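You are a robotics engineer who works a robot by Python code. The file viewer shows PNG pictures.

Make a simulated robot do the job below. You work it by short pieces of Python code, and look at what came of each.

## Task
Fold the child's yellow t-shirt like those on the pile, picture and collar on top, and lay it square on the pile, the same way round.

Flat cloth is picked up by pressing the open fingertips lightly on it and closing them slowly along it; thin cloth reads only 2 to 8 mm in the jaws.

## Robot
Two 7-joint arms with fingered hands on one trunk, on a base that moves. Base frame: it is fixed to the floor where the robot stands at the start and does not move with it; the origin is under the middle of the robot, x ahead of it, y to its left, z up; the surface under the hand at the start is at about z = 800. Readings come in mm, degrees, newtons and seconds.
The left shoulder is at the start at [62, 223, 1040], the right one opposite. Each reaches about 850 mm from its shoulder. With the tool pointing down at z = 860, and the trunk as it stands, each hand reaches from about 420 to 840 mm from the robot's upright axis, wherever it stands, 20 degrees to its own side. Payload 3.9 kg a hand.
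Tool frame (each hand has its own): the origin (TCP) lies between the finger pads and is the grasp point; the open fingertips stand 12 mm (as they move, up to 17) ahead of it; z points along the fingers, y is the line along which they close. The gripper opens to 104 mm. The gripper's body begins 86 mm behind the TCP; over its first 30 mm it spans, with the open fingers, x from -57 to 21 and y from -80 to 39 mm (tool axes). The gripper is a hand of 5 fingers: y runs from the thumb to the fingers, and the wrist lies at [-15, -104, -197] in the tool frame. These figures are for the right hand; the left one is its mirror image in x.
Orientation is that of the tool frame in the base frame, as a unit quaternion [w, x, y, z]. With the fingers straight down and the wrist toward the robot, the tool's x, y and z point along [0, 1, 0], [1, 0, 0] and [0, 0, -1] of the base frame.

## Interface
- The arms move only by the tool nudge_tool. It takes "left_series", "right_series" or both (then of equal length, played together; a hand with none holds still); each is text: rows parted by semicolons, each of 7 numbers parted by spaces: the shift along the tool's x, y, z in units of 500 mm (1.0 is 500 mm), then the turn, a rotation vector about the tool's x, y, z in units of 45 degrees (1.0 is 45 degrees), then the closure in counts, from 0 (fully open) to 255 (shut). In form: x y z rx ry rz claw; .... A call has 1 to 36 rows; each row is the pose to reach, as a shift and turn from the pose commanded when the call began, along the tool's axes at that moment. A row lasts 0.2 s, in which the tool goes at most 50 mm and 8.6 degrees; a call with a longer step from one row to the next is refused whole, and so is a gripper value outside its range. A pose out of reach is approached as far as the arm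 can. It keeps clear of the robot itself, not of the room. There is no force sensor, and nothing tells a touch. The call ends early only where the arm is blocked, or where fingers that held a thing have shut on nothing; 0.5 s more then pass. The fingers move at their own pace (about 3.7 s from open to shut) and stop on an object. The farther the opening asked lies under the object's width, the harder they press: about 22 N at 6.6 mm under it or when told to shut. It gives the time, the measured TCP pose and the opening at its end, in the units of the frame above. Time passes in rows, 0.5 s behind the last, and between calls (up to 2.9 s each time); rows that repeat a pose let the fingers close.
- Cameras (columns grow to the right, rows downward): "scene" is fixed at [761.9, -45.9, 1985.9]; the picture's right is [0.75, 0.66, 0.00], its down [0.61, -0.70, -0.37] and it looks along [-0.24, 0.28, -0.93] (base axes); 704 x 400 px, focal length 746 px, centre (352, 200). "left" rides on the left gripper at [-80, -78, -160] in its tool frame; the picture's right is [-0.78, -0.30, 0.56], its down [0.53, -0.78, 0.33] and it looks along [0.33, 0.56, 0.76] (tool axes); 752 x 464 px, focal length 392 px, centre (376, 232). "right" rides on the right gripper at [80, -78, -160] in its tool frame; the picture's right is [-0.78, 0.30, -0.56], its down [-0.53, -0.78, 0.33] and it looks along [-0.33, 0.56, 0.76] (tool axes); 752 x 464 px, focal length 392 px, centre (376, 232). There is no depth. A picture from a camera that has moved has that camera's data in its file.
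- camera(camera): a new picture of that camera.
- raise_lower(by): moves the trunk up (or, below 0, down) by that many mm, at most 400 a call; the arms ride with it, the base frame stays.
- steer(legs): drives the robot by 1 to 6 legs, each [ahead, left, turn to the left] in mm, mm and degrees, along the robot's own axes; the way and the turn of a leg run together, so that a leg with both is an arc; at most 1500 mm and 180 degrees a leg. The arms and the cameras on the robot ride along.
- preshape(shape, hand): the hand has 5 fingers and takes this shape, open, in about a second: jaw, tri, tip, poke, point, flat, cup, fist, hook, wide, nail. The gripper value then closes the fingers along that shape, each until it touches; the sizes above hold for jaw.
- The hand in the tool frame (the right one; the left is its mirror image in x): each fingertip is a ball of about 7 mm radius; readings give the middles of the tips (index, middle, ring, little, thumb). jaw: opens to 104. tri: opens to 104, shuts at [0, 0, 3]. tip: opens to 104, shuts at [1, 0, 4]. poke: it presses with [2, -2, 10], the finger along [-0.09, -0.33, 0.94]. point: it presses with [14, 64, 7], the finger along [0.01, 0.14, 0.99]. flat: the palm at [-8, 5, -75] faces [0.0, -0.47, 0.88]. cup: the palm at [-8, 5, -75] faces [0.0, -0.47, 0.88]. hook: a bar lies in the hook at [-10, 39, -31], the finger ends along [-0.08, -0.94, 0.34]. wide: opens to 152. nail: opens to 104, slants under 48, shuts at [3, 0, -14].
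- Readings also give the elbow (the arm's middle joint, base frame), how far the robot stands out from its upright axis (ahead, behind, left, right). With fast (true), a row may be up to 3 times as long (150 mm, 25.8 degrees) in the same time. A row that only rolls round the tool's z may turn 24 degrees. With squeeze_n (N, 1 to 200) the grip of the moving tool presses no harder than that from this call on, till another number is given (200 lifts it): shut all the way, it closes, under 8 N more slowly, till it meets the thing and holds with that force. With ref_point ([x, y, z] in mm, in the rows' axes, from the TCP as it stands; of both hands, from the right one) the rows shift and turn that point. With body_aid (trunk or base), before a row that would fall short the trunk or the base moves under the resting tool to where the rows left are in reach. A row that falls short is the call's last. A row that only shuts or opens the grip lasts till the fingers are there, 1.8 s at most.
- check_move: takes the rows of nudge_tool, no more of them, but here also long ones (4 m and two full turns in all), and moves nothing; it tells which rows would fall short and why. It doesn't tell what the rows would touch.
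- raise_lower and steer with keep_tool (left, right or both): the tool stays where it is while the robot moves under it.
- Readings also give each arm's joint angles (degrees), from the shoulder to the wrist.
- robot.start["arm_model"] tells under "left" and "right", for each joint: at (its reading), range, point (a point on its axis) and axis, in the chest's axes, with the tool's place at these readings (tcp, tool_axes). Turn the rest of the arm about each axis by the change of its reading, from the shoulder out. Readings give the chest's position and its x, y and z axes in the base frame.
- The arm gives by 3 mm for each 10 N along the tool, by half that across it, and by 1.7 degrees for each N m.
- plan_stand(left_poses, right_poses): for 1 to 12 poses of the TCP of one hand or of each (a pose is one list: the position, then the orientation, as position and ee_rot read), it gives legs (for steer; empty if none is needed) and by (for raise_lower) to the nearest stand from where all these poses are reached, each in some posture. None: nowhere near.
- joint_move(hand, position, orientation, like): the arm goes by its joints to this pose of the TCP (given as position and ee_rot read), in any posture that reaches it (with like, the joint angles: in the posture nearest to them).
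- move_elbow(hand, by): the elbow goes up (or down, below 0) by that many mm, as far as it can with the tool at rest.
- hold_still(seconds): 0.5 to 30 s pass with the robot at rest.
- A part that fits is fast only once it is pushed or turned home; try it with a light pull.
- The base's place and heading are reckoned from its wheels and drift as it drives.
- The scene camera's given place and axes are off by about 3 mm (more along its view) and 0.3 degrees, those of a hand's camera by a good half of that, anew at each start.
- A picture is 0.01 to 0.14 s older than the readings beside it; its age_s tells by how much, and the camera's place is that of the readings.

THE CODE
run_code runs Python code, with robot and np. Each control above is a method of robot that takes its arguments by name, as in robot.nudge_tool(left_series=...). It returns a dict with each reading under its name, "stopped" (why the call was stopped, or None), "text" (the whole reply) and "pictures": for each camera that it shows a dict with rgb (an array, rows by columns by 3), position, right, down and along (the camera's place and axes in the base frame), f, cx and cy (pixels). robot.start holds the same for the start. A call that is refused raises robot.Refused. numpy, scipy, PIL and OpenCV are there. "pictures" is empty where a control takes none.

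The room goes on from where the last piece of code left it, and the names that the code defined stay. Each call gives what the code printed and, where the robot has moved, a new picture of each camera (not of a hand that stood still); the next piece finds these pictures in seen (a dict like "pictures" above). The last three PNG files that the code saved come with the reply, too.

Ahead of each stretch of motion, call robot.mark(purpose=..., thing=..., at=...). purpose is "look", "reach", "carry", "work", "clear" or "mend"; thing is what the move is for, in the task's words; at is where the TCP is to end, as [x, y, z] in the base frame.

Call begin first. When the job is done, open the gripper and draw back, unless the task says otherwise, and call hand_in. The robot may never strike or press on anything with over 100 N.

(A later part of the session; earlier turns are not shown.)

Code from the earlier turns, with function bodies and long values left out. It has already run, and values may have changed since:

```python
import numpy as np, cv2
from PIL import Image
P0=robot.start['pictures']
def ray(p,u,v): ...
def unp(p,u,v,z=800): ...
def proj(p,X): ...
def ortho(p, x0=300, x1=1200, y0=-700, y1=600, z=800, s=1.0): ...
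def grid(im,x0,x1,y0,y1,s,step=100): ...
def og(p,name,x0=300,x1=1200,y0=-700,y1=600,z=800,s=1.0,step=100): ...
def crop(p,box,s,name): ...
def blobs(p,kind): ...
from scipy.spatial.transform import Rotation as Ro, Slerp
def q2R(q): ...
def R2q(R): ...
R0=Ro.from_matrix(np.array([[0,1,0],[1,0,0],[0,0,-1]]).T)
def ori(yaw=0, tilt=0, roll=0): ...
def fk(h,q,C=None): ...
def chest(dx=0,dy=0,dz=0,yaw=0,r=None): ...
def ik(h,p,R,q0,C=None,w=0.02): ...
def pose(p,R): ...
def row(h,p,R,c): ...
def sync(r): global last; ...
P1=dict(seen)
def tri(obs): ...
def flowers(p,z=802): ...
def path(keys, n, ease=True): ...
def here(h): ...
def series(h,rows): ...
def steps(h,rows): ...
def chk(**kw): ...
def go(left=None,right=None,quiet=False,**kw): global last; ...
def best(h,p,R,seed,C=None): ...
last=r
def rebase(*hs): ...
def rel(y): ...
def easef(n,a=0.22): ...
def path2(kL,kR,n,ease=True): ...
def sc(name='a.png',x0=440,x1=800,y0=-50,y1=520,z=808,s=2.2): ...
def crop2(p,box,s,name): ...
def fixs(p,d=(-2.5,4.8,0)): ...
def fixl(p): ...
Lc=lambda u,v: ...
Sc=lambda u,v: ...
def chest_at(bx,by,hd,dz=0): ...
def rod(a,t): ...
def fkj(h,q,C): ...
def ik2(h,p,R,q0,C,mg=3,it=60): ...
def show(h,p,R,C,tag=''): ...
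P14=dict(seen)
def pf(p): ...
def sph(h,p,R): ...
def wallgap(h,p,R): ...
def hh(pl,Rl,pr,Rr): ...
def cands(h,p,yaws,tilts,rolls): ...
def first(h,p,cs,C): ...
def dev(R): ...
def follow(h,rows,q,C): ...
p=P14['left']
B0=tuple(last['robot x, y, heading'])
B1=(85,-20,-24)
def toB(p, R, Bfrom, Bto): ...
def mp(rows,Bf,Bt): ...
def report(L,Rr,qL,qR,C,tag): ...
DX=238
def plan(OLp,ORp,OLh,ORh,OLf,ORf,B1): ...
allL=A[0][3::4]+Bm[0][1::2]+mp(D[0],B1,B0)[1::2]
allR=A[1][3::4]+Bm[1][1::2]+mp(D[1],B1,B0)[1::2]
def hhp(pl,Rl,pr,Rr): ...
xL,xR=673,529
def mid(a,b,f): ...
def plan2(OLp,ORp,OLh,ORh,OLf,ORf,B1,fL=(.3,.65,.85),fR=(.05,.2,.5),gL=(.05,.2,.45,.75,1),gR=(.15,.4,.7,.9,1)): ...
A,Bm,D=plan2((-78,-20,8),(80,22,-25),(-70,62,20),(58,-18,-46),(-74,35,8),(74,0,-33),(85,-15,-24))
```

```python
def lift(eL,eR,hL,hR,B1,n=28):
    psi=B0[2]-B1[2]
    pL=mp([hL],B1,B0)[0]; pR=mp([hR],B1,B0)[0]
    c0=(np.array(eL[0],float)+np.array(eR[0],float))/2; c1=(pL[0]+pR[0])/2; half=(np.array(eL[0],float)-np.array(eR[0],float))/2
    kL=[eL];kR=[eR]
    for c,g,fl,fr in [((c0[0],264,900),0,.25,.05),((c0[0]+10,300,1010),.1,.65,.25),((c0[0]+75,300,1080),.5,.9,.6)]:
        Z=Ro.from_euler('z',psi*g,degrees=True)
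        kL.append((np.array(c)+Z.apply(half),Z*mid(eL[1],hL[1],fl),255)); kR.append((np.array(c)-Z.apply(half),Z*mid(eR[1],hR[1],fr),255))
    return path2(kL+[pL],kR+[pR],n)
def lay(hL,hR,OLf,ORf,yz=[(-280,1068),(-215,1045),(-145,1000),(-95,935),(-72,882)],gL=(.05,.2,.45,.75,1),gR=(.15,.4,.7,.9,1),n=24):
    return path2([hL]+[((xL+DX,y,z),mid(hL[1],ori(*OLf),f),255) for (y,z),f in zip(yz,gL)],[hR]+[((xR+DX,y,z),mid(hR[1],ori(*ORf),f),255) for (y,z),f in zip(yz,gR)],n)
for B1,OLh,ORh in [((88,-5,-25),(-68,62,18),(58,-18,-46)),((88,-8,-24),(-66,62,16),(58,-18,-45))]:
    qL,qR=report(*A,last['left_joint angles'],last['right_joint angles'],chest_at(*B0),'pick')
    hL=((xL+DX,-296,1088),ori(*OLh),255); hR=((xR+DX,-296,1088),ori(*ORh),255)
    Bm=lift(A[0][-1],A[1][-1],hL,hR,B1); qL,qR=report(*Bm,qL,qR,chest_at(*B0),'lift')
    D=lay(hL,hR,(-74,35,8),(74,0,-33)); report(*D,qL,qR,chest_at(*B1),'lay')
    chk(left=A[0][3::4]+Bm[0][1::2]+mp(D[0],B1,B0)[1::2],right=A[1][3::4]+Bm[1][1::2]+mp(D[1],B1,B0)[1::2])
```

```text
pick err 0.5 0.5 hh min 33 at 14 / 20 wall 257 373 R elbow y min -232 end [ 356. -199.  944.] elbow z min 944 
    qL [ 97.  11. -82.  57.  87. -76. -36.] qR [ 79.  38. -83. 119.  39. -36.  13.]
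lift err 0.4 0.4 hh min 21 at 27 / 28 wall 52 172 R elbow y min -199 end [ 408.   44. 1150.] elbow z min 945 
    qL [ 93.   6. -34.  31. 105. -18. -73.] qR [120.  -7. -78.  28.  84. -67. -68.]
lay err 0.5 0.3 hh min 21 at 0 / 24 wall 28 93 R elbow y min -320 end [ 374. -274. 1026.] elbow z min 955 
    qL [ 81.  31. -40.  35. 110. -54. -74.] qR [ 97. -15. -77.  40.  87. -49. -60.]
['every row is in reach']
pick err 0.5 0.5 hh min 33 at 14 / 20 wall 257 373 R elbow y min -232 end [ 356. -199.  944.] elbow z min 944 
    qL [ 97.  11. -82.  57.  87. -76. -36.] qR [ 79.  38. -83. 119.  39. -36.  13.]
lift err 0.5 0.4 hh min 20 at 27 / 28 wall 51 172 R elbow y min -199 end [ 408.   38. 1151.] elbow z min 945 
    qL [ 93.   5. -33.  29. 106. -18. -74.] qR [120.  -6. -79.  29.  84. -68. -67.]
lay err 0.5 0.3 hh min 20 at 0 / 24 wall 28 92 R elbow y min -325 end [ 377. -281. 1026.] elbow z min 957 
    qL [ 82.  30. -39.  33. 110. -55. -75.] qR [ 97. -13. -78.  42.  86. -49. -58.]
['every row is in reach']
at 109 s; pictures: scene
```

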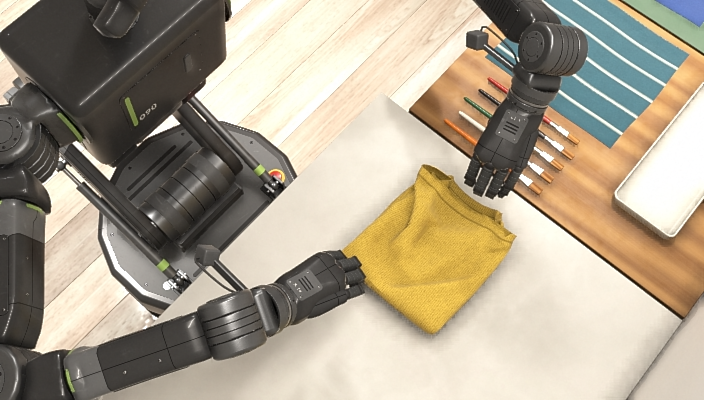

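```python
B1=(88,-5,-25); OLh=(-68,62,18); ORh=(58,-18,-46)
TL=np.array([[-6.4,28.5,3.8],[11,28.7,4],[28,29.4,0],[43,31,-11.7],[0,-29,3]]); TR=TL*[-1,1,1]
OL=ori(-78,-9,8); OR=ori(80,15,-25)
print(OL.apply(TL).round(1)); print(OR.apply(TR).round(1))
robot.mark(purpose='reach',thing="fold edge of the folded yellow t-shirt",at=[xL,229,816])
kL=[here('left'),((xL-15,320,905),ori(-78,-6,6),145),((xL,235,862),OL,150),((xL,229,816),OL,150)]
kR=[here('right'),((xR+3,195,900),ori(79,14,-16),145),((xR,226,860),OR,150),((xR,229,819),OR,150)]
L,Rr=path2(kL,kR,16)
print(steps('left',L),steps('right',Rr),min(hh(a[0],a[1],b[0],b[1]) for a,b in zip(L,Rr))); chk(left=L,right=Rr)
```

```text
[[  0.  -28.   -9.1]
 [ 17.  -25.   -6.9]
 [ 33.3 -23.2  -0.8]
 [ 47.  -24.1  12.5]
 [ -5.6  28.6   1.6]]
[[  0.9  29.4   1.4]
 [ 16.3  25.    8.4]
 [ 29.4  20.5  19. ]
 [ 37.4  16.2  35.8]
 [ -3.5 -27.1 -10.1]]
(np.float64(27.6), np.float64(1.3)) (np.float64(15.6), np.float64(2.5)) 31.719616489523503
['every row is in reach']
at 109 s; pictures: scene
```

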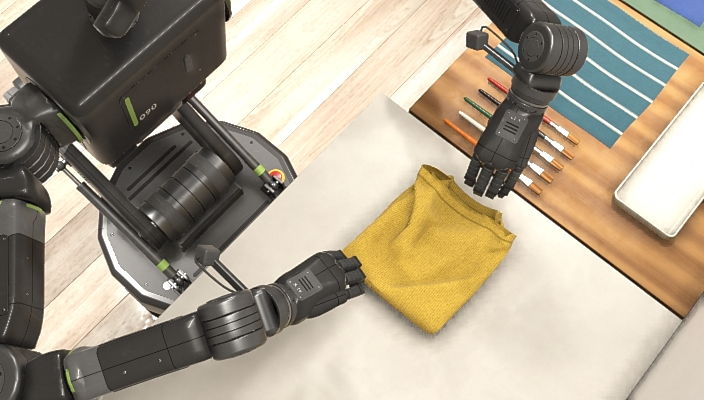

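```python
kL[-1]=((xL,229,815),OL,150); kR[-1]=((xR,229,817),OR,150)
L,Rr=path2(kL,kR,16)
r=go(L,Rr)
```

```text
left cmd [673. 229. 815.] meas [673.0, 227.3, 817.2] rot err 0.4 w 43.2 elbow [422.0, 501.0, 1002.9] q [93.0, 15.3, -77.8, 62.8, 88.7, -68.0, -36.6] 
   tips [[-5.9, 28.3, 3.4], [11.7, 29.0, 4.2], [27.5, 29.0, 0.4], [42.5, 32.5, -12.1], [0.1, -29.3, 3.1]]
right cmd [529. 229. 817.] meas [527.7, 227.8, 819.6] rot err 0.3 w 43.3 elbow [362.0, -200.0, 973.0] q [85.7, 38.4, -86.2, 119.3, 45.8, -41.0, 9.4] 
   tips [[5.7, 29.7, 3.6], [-11.5, 28.9, 3.7], [-28.9, 29.1, -0.1], [-43.6, 32.0, -11.9], [-0.8, -28.2, 3.3]]
at 113 s; pictures: scene, right, left
```

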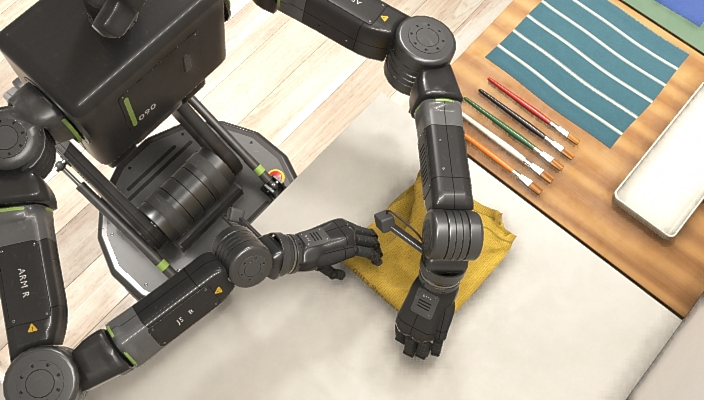

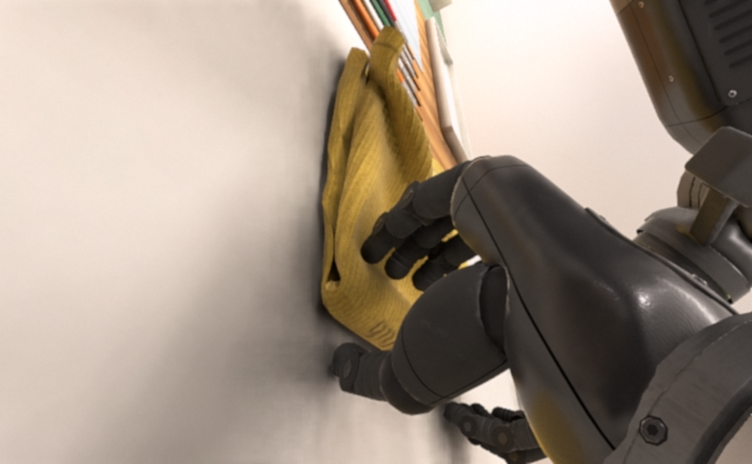

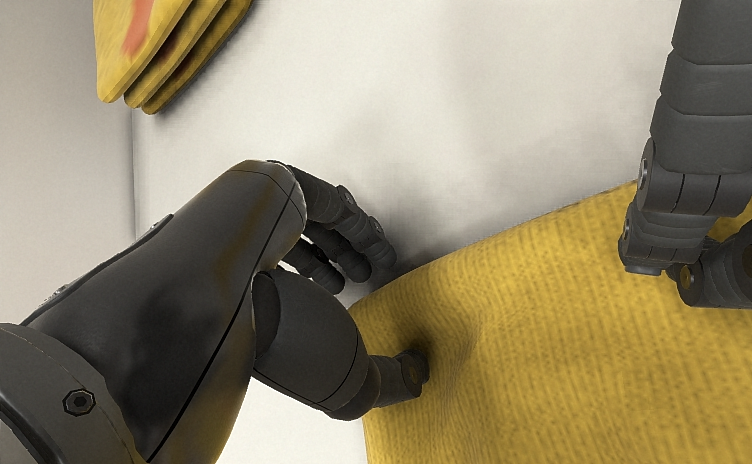

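```python
robot.mark(purpose='work',thing="pinch the fold edge of the folded yellow t-shirt",at=[xL,247,815])
L=[((xL,229,814.5),OL,150)]; Rr=[((xR,229,815.5),ori(80,11.5,-25),150)]
m=12
for i in range(m+2):
    f=min(1,(i+1)/m); g=min(1,(i+1.5)/(0.85*m)); c=150+105*f
    L.append(((xL-3.5*g,229+18*g,814.5),ori(-78,-9-10*g,8),c)); Rr.append(((xR+2.5*g,229+15*g,815.5),ori(80,11.5+10.5*g,-25),c))
r=go(L,Rr)
```

```text
left cmd [669.5 247.  814.5] meas [669.9, 244.1, 816.4] rot err 0.5 w 13.3 elbow [426.0, 483.0, 1018.0] q [95.9, 12.0, -81.2, 59.0, 86.5, -75.3, -36.0] 
   tips [[-5.0, 14.3, 3.4], [10.6, 13.3, 2.9], [27.6, 9.2, 0.3], [42.9, 10.5, -11.9], [-0.9, -6.4, 0.4]]
right cmd [531.5 244.  815.5] meas [530.9, 241.9, 816.3] rot err 0.2 w 8.3 elbow [353.0, -201.0, 946.0] q [79.4, 38.6, -83.2, 118.6, 38.7, -35.1, 12.3] 
   tips [[6.2, 11.6, 3.7], [-12.2, 11.8, 3.8], [-28.0, 8.5, 1.2], [-42.9, 8.7, -12.4], [-0.1, -6.0, 0.9]]
at 117 s; pictures: scene, right, left
```

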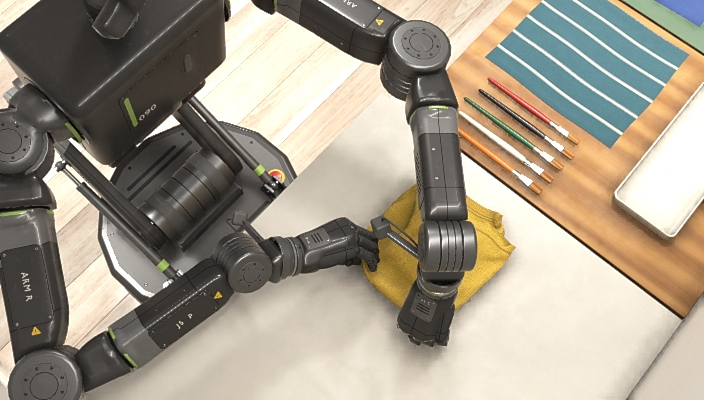

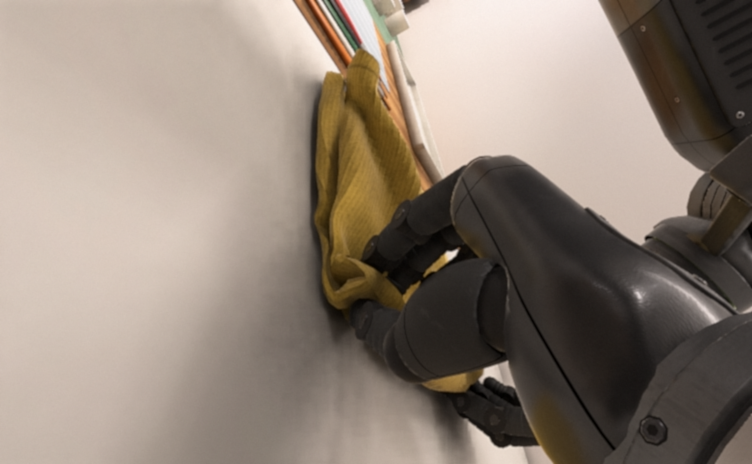

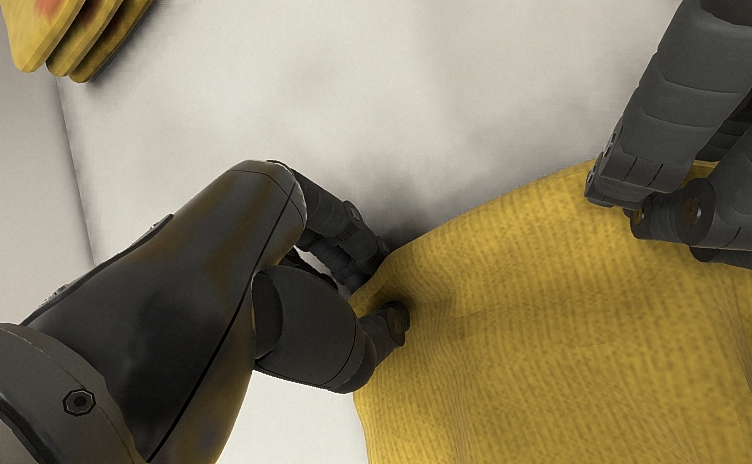

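```python
xL,xR=669.5,531.5
robot.mark(purpose='carry',thing="folded yellow t-shirt to the pile",at=[xL+DX,-296,1090])
hL=((xL+DX,-296,1090),ori(*OLh),255); hR=((xR+DX,-296,1090),ori(*ORh),255)
eR=here('right'); eL=here('left')
Bm=lift(eL,eR,hL,hR,B1,30)
qL,qR=report(*Bm,last['left_joint angles'],last['right_joint angles'],chest_at(*B0),'lift')
print(steps('left',Bm[0]),steps('right',Bm[1])); chk(left=Bm[0],right=Bm[1])
```

```text
lift err 0.5 0.5 hh min 21 at 29 / 30 wall 55 170 R elbow y min -200 end [ 405.   52. 1152.] elbow z min 944 
    qL [ 92.   7. -36.  33. 103. -17. -69.] qR [120.  -8. -78.  25.  85. -67. -70.]
(np.float64(23.4), np.float64(5.9)) (np.float64(24.1), np.float64(3.4))
['every row is in reach']
at 117 s; pictures: scene
```

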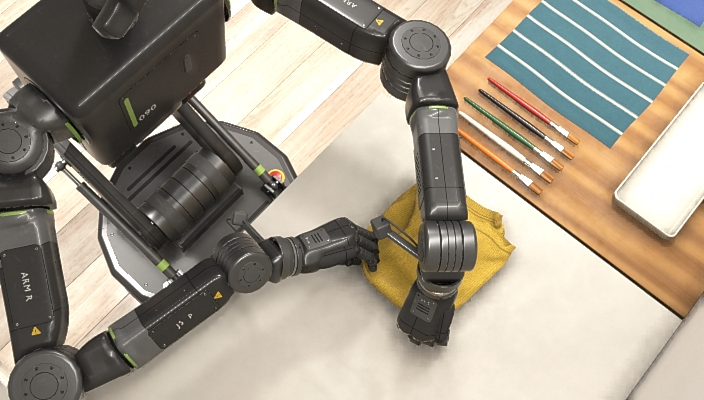

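```python
print([np.round(x[0]).tolist() for x in Bm[1][15:22]])
k=19
r=go(Bm[0][:k],Bm[1][:k])
crop(robot.camera(camera='scene')['pictures']['scene'],(300,130,600,400),3.5,'c.png')
```

```text
[[576.0, 290.0, 1062.0], [594.0, 287.0, 1075.0], [611.0, 283.0, 1081.0], [628.0, 280.0, 1083.0], [645.0, 275.0, 1085.0], [664.0, 271.0, 1086.0], [683.0, 265.0, 1087.0]]
left cmd [ 760.7  316.  1082.1] meas [761.0, 316.9, 1081.7] rot err 0.4 w 11.2 elbow [365.0, 625.0, 990.0] q [87.2, 38.5, -55.4, 83.0, 82.5, -21.0, -16.5] 
   tips [[-6.4, 12.4, 4.2], [11.0, 13.4, 4.2], [28.3, 8.0, -0.3], [42.2, 8.9, -11.3], [0.7, -8.3, 0.7]]
right cmd [ 627.5  279.6 1082.8] meas [628.4, 280.1, 1082.4] rot err 0.2 w 8.1 elbow [405.0, -60.0, 1154.0] q [120.3, 11.7, -77.2, 80.0, 81.9, -69.7, -22.2] 
   tips [[6.2, 11.6, 3.7], [-11.0, 12.3, 4.2], [-28.8, 6.9, 1.5], [-42.9, 8.7, -12.4], [0.3, -6.7, 0.9]]
at 122 s; pictures: scene, right, left, c.png
```

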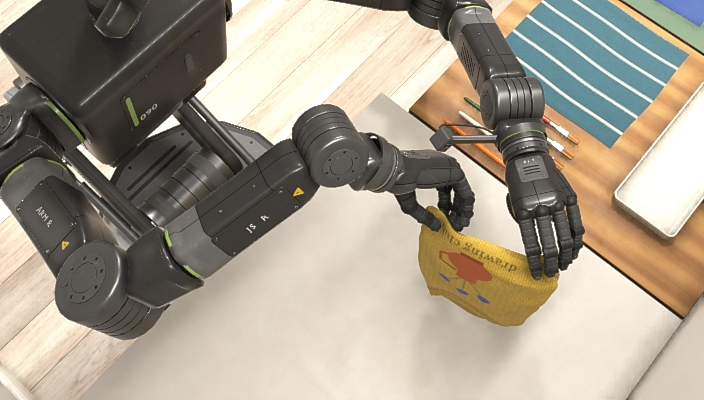

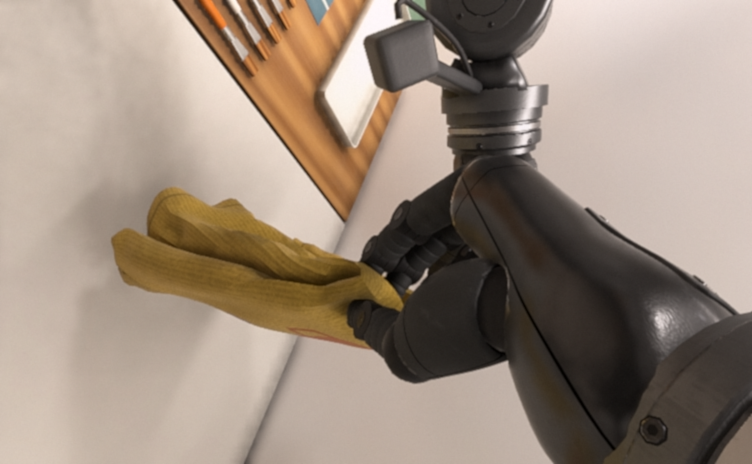

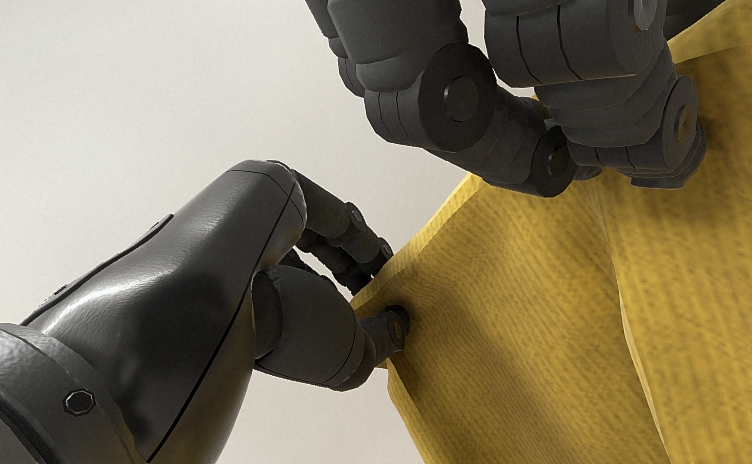

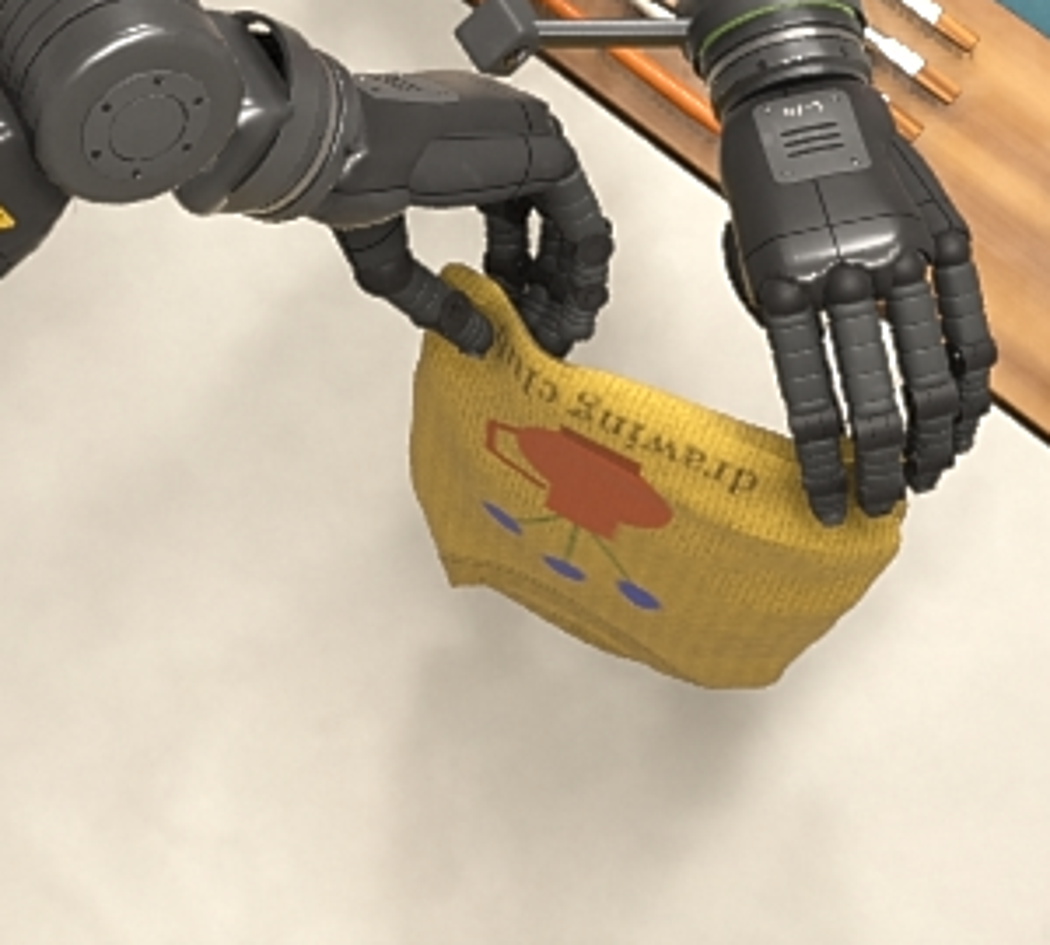

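```python
P15=dict(seen)
crop(P15['right'],(90,160,420,380),3.5,'a.png')
S=fixs(P15['scene'])
for nm,s_,r_ in [('collar tip near',(300+452/3.5,130+586/3.5),(126,283)),('collar tip near b',(300+452/3.5,130+586/3.5),(112,238)),('near crest corner',(300+452/3.5,130+265/3.5),(362,263))]:
    X,e=tri([(S,s_),(P15['right'],r_)]); print(nm,X.round(0),e)
# where the right camera's rays meet the vertical plane of the packet's near side
mid_=(np.array(last['left_position'])+np.array(last['right_position']))/2; u=np.array(last['left_position'])-np.array(last['right_position']); u[2]=0; u/=np.linalg.norm(u); v=np.array([-u[1],u[0],0])
def onplane(p,uv,d):
    o,dd=ray(p,*uv); t=((mid_+u*d-o)@u)/(dd@u); X=o+t*dd; return round(float((X-mid_)@v)),round(float(X[2]-mid_[2]))
for uv,d in [((112,238),-88),((126,283),-52),((148,215),-92),((170,187),-92)]: print(uv,onplane(P15['right'],uv,d))
for c,s in blobs(S,'blue'):
    if c[1]>250:
        o,dd=ray(S,*c); t=((mid_-v*15-o)@v)/(dd@v); X=o+t*dd; print('flower',round(float((X-mid_)@u)),round(float(X[2]-mid_[2])))
```

```text
collar tip near [661. 257. 853.] [[1.7, -1.3], [-3.8, 3.0]]
collar tip near b [658. 280. 800.] [[5.9, -5.4], [-12.6, 10.7]]
near crest corner [ 604.  290. 1084.] [[0.7, -1.2], [-2.2, 3.1]]
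(112, 238) (3, -186)
(126, 283) (-27, -212)
(148, 215) (22, -152)
(170, 187) (42, -140)
flower 29 -184
at 122 s; pictures: a.png
```

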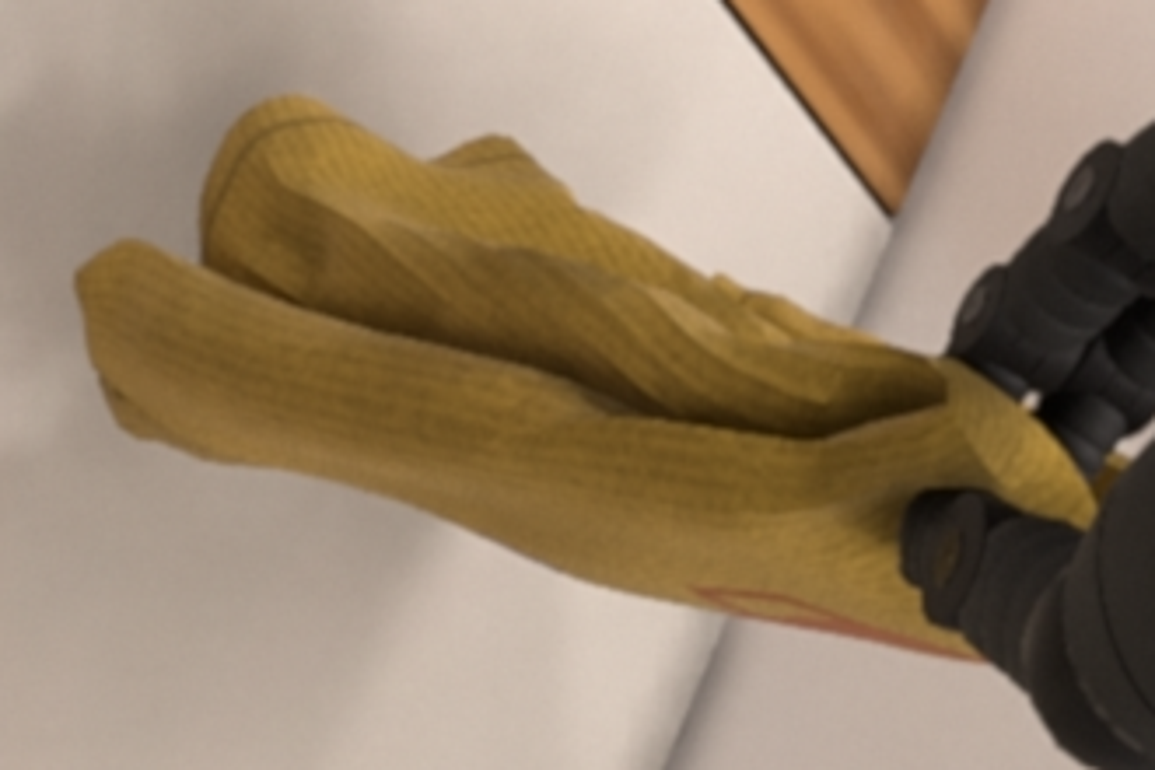

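```python
r=go(Bm[0][k:],Bm[1][k:])
Bn=tuple(r['robot x, y, heading']); print(Bn,r['stands out'])
for h in ['left','right']:
    print(h,toB(r[h+'_position'],q2R(r[h+'_ee_rot']),Bn,B1)[0].round(0),'elbow',toB(r[h+'_elbow'],R0,Bn,B1)[0].round(0))
```

```text
left cmd [ 909.9  292.6 1090. ] meas [910.1, 293.2, 1090.3] rot err 0.2 w 9.8 elbow [428.0, 465.0, 1010.0] q [92.6, 7.5, -36.8, 33.6, 102.4, -17.1, -67.2] 
   tips [[-6.4, 12.4, 4.2], [11.0, 13.4, 4.2], [28.8, 7.7, 0.4], [42.2, 8.9, -11.3], [1.1, -8.0, 2.0]]
right cmd [ 784.6  234.7 1090. ] meas [784.8, 234.7, 1089.7] rot err 0.1 w 7.5 elbow [402.0, 48.0, 1157.0] q [121.5, -7.1, -82.6, 26.5, 89.2, -66.4, -69.1] 
   tips [[6.2, 11.6, 3.7], [-11.0, 12.3, 4.2], [-28.6, 7.4, 0.0], [-43.1, 6.9, -12.4], [0.3, -6.7, 0.9]]
(43.9, 213.0, -0.2) [900.0, 430.0, 330.0, 280.0]
left [ 908. -296. 1090.] elbow [ 542.   63. 1010.]
right [ 770. -296. 1090.] elbow [ 344. -305. 1157.]
at 126 s; pictures: scene, right, left
```

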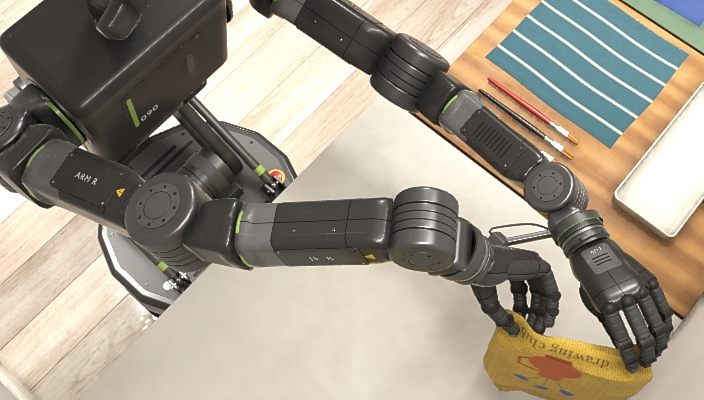

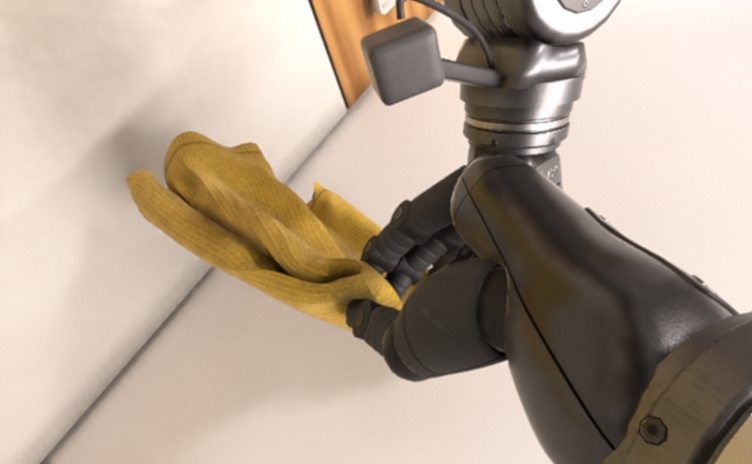

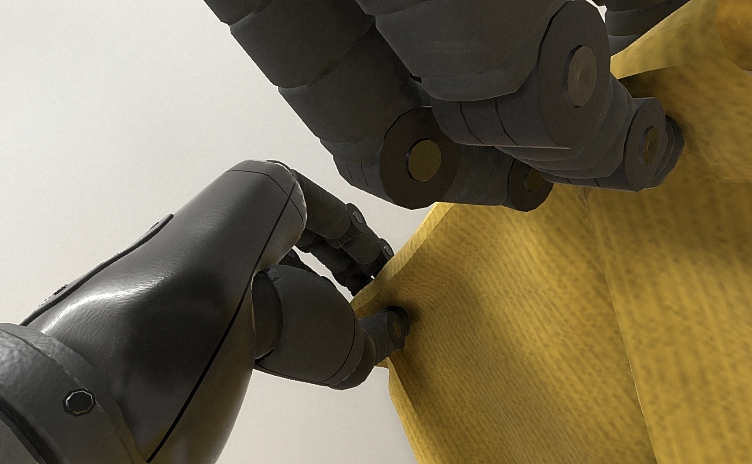

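```python
robot.mark(purpose='carry',thing="folded yellow t-shirt to the pile",at=[908,-296,1090])
r=robot.steer(legs=[[0,0,-24.8],[132,-179,0]]); print(r['text']); sync(r)
```

```text
clock: 129.9
left_position: [905.8, -305.0, 1090.1]
left_ee_rot: [0.475, 0.817, 0.237, 0.225]
left_gripper_width: 9.8
left_shape: jaw
left_fingertips: [[-6.4, 12.4, 4.2], [11.0, 13.4, 4.2], [28.8, 7.7, 0.4], [42.2, 8.9, -11.3], [0.3, -7.9, 1.9]]
left_joint angles: [92.5, 7.6, -36.9, 33.9, 102.3, -17.0, -66.9]
left_elbow: [543.0, 55.0, 1009.0]
right_position: [767.9, -304.6, 1089.8]
right_ee_rot: [0.329, 0.194, 0.89, -0.247]
right_gripper_width: 5.6
right_shape: jaw
right_fingertips: [[4.6, 10.7, 3.9], [-10.3, 10.1, 2.8], [-27.1, 6.0, 1.5], [-42.8, 6.6, -12.1], [0.0, -6.4, 2.0]]
right_joint angles: [121.6, -7.5, -82.5, 25.7, 89.3, -66.6, -69.7]
right_elbow: [343.0, -309.0, 1157.0]
trunk travel left (down, up): [-165.0, 227.0]
robot x, y, heading: [84.7, -13.1, -25.5]
stands out: [900.0, 430.0, 330.0, 280.0]
chest position: [108.9, -19.6, 1045.6]
chest axes: [[0.8881, -0.4203, -0.186], [0.4276, 0.9039, -0.0009], [0.1685, -0.0787, 0.9825]]
at 130 s; pictures: scene, right, left
```

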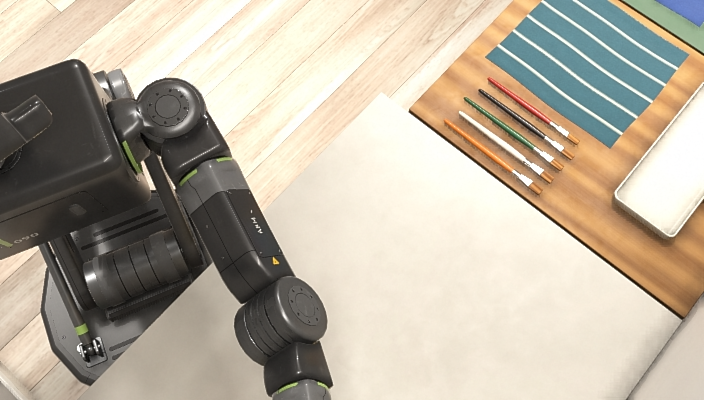

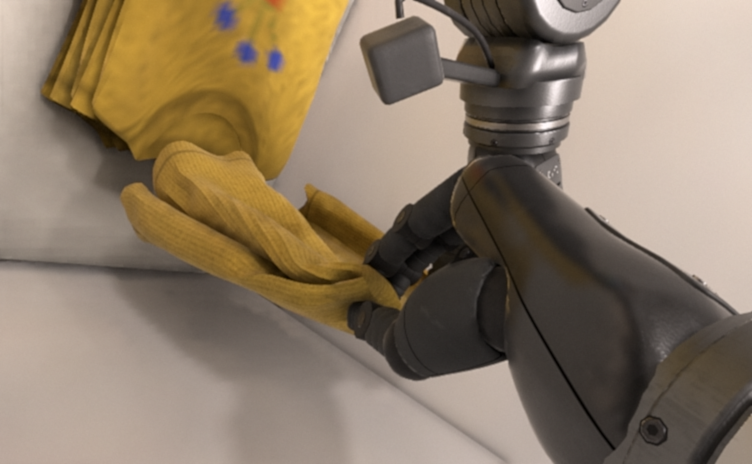

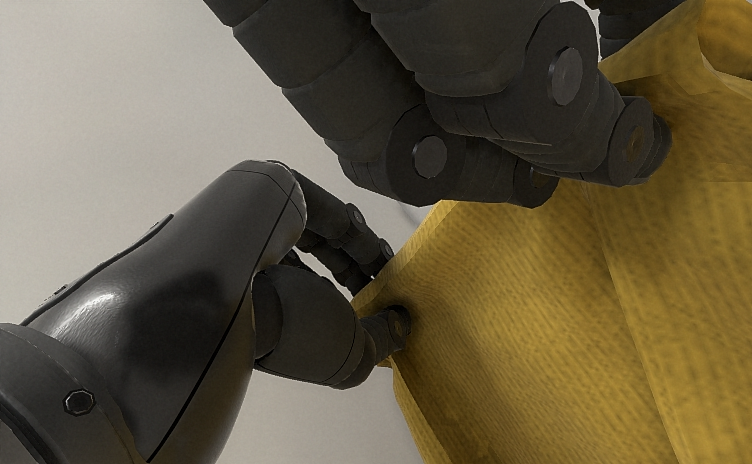

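```python
P16=dict(seen)
print(pf(P16['right']))
og(P16['right'],'a.png',680,1000,-400,-40,850,2.8,50)
Bn=tuple(last['robot x, y, heading'])
hL,hR=here('left'),here('right')
yz=[(-290,1072),(-222,1046),(-150,1000),(-100,940),(-76,884)]
D=lay(hL,hR,(-74,35,8),(74,0,-33),yz=yz,n=26)
report(*D,last['left_joint angles'],last['right_joint angles'],chest(),'lay'); print(steps('left',D[0]),steps('right',D[1])); chk(left=D[0],right=D[1])
```

```text
[([225.7, 16.7], 173, [804.0, -166.0, 850.0]), ([247.0, 52.8], 167, [835.0, -179.0, 850.0]), ([275.2, 60.4], 152, [867.0, -168.0, 850.0])]
lay err 0.5 0.4 hh min 21 at 0 / 26 wall 32 85 R elbow y min -314 end [ 374. -274. 1035.] elbow z min 953 
    qL [ 80.  33. -40.  39. 110. -53. -71.] qR [ 99. -16. -81.  38.  92. -48. -61.]
(np.float64(16.5), np.float64(1.9)) (np.float64(16.6), np.float64(1.6))
['every row is in reach']
at 133 s; pictures: scene, a.png
```

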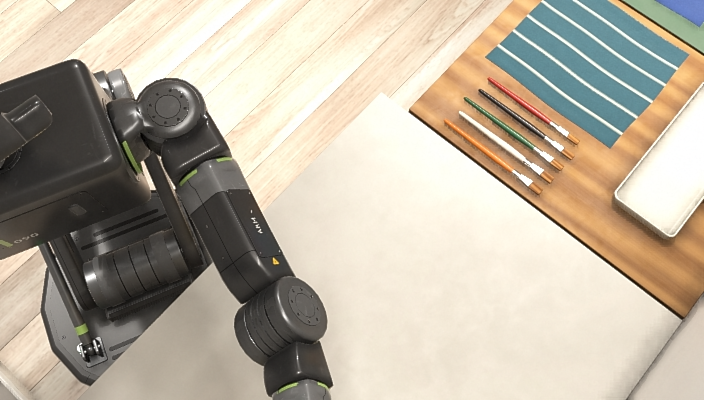

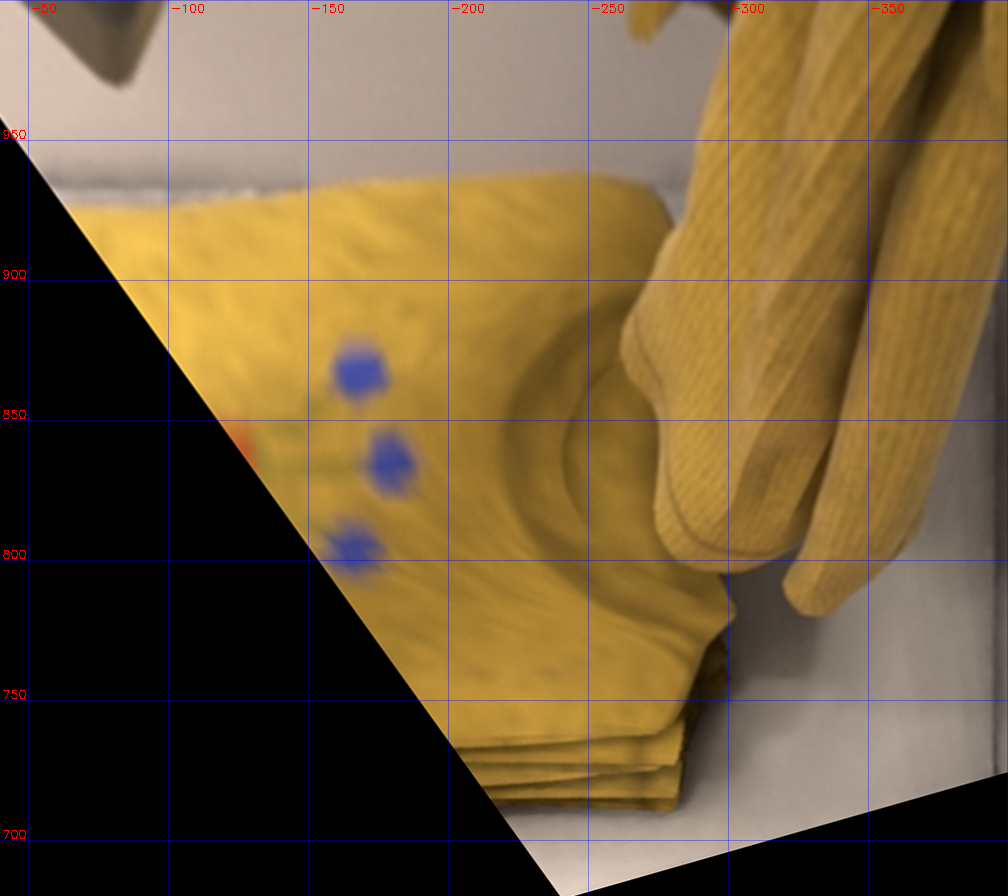

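```python
DX=233.5
yz=[(-290,1072),(-222,1046),(-150,1000),(-102,942),(-80,888)]
D=lay(hL,hR,(-74,35,8),(74,0,-33),yz=yz,n=26)
robot.mark(purpose='carry',thing="lay the folded yellow t-shirt square on the pile",at=[903,-80,888])
r=go(D[0],D[1])
```

```text
left cmd [903. -80. 888.] meas [902.7, -80.6, 887.7] rot err 0.4 w 8.6 elbow [549.0, 207.0, 952.0] q [79.0, 33.7, -39.2, 43.2, 106.7, -52.2, -67.6] 
   tips [[-5.9, 11.3, 3.0], [11.3, 11.7, 4.0], [27.3, 6.3, 0.7], [42.1, 7.6, -11.9], [-1.1, -8.6, 2.2]]
right cmd [765. -80. 888.] meas [765.4, -80.6, 888.6] rot err 0.4 w 5.1 elbow [369.0, -288.0, 1043.0] q [100.6, -12.9, -83.5, 42.5, 93.1, -46.8, -58.0] 
   tips [[4.8, 11.6, 3.9], [-11.0, 10.8, 4.6], [-27.2, 4.0, -0.9], [-42.8, 6.6, -12.1], [-0.5, -6.0, 1.1]]
at 139 s; pictures: scene, right, left
```

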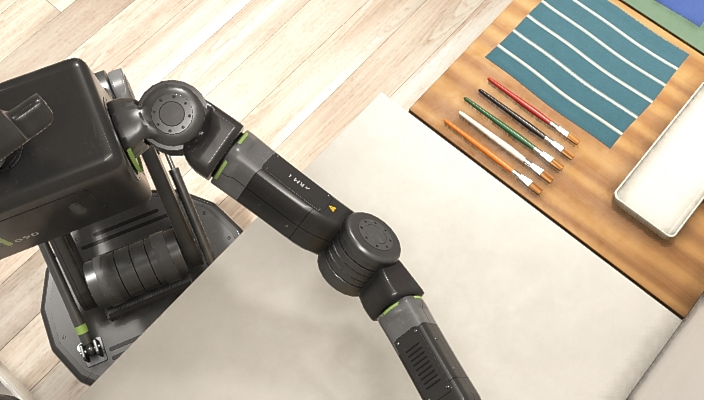

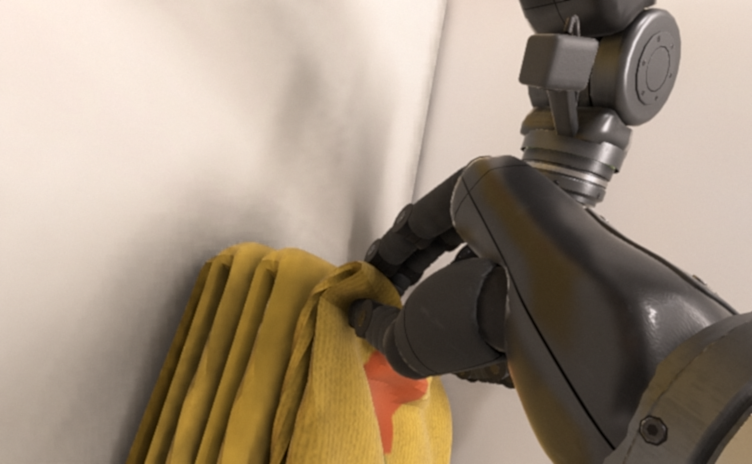

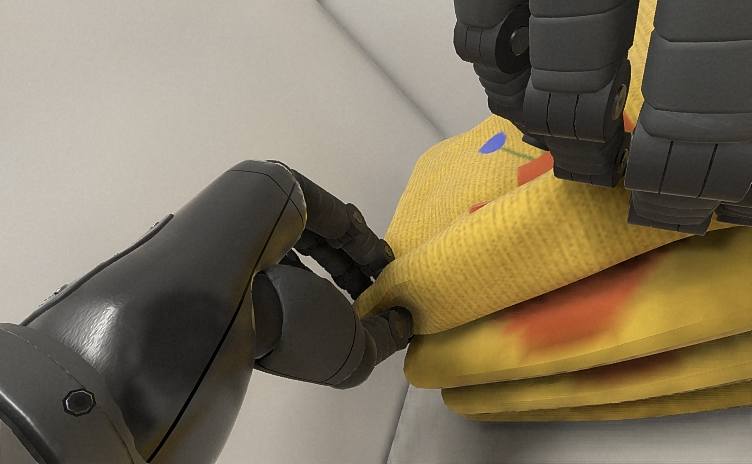

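```python
P17=dict(seen)
p=fixl(P17['left']); print(np.round(p['position']),np.round(P17['right']['position']))
for c,s in blobs(p,'blue'):
    print([unp(p,*c,z).round(0).tolist() for z in (870,878,886,894)],s)
crop(P17['right'],(150,220,470,464),3.5,'a.png')
crop(P17['left'],(340,90,752,430),2.8,'b.png')
print('near corner',tri([(P17['right'],(352,263)),(p,(700,170))]))
for uv in [(272,250),(250,243),(215,255)]: print([unp(P17['right'],*uv,z).round(0).tolist() for z in (815,830,843)])
for uv in [(404,372),(440,388),(600,350)]: print([unp(p,*uv,z).round(0).tolist() for z in (832,838,843)])
```

```text
[765.  32. 965.] [ 595. -112.  979.]
[[874.0, -239.0, 870.0], [865.0, -216.0, 878.0], [855.0, -193.0, 886.0], [846.0, -170.0, 894.0]] 286
near corner (array([766.3005078 , -66.22952167, 885.2223005 ]), [[16.5, 13.8], [52.4, 19.8]])
[[769.0, -54.0, 815.0], [753.0, -59.0, 830.0], [739.0, -64.0, 843.0]]
[[750.0, -56.0, 815.0], [736.0, -61.0, 830.0], [724.0, -66.0, 843.0]]
[[730.0, -71.0, 815.0], [718.0, -75.0, 830.0], [707.0, -78.0, 843.0]]
[[951.0, -89.0, 832.0], [942.0, -84.0, 838.0], [935.0, -79.0, 843.0]]
[[915.0, -73.0, 832.0], [909.0, -68.0, 838.0], [903.0, -64.0, 843.0]]
[[831.0, -75.0, 832.0], [828.0, -70.0, 838.0], [825.0, -66.0, 843.0]]
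at 139 s; pictures: a.png, b.png
```

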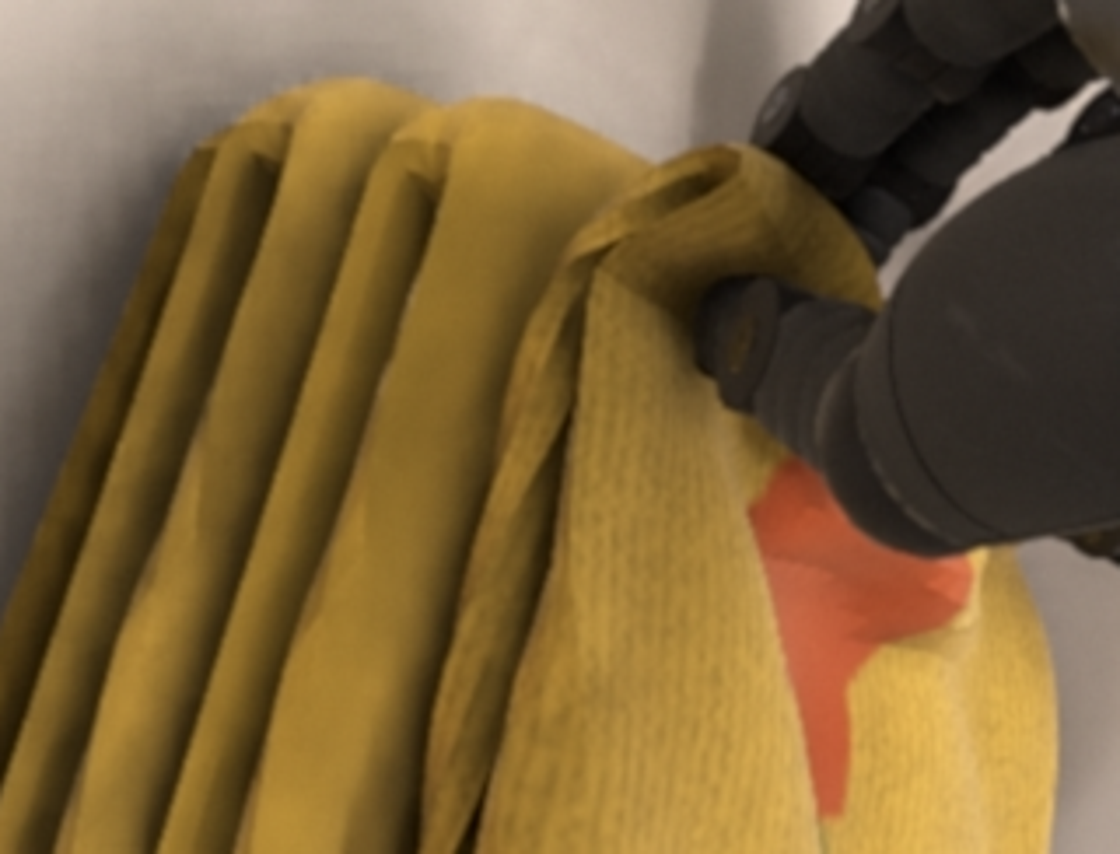

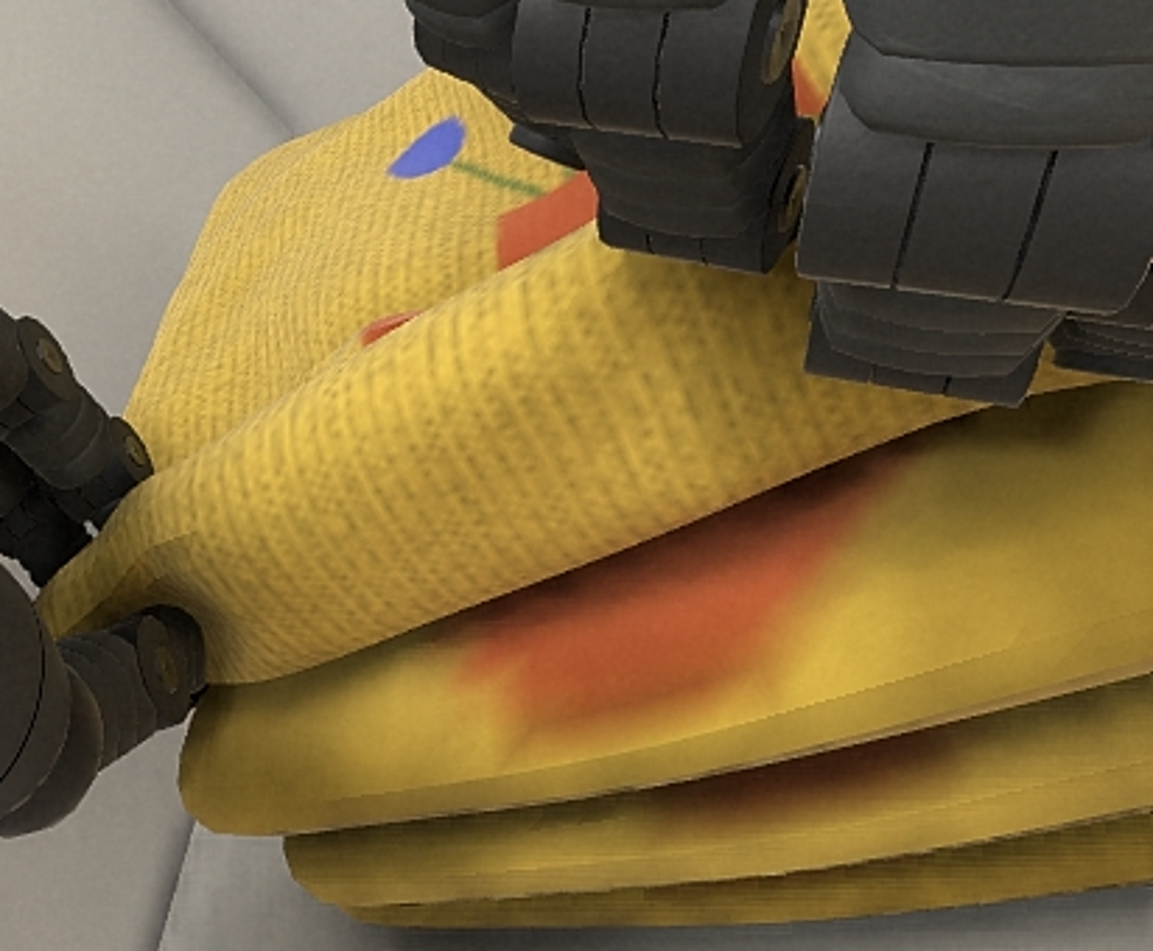

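```python
def strip(p,z): return grid(ortho(p,700,980,-160,0,z,3),700,980,-160,0,3,20)
pa=np.hstack([strip(fixl(P17['left']),848),strip(P0['right'],848),strip(fixl(P14['left']),848)])
Image.fromarray(pa).save('a.png')
pb=np.hstack([strip(fixl(P17['left']),808),strip(P17['right'],808),strip(P0['right'],808)])
Image.fromarray(pb).save('b.png')
```

```text
at 139 s; pictures: a.png, b.png
```

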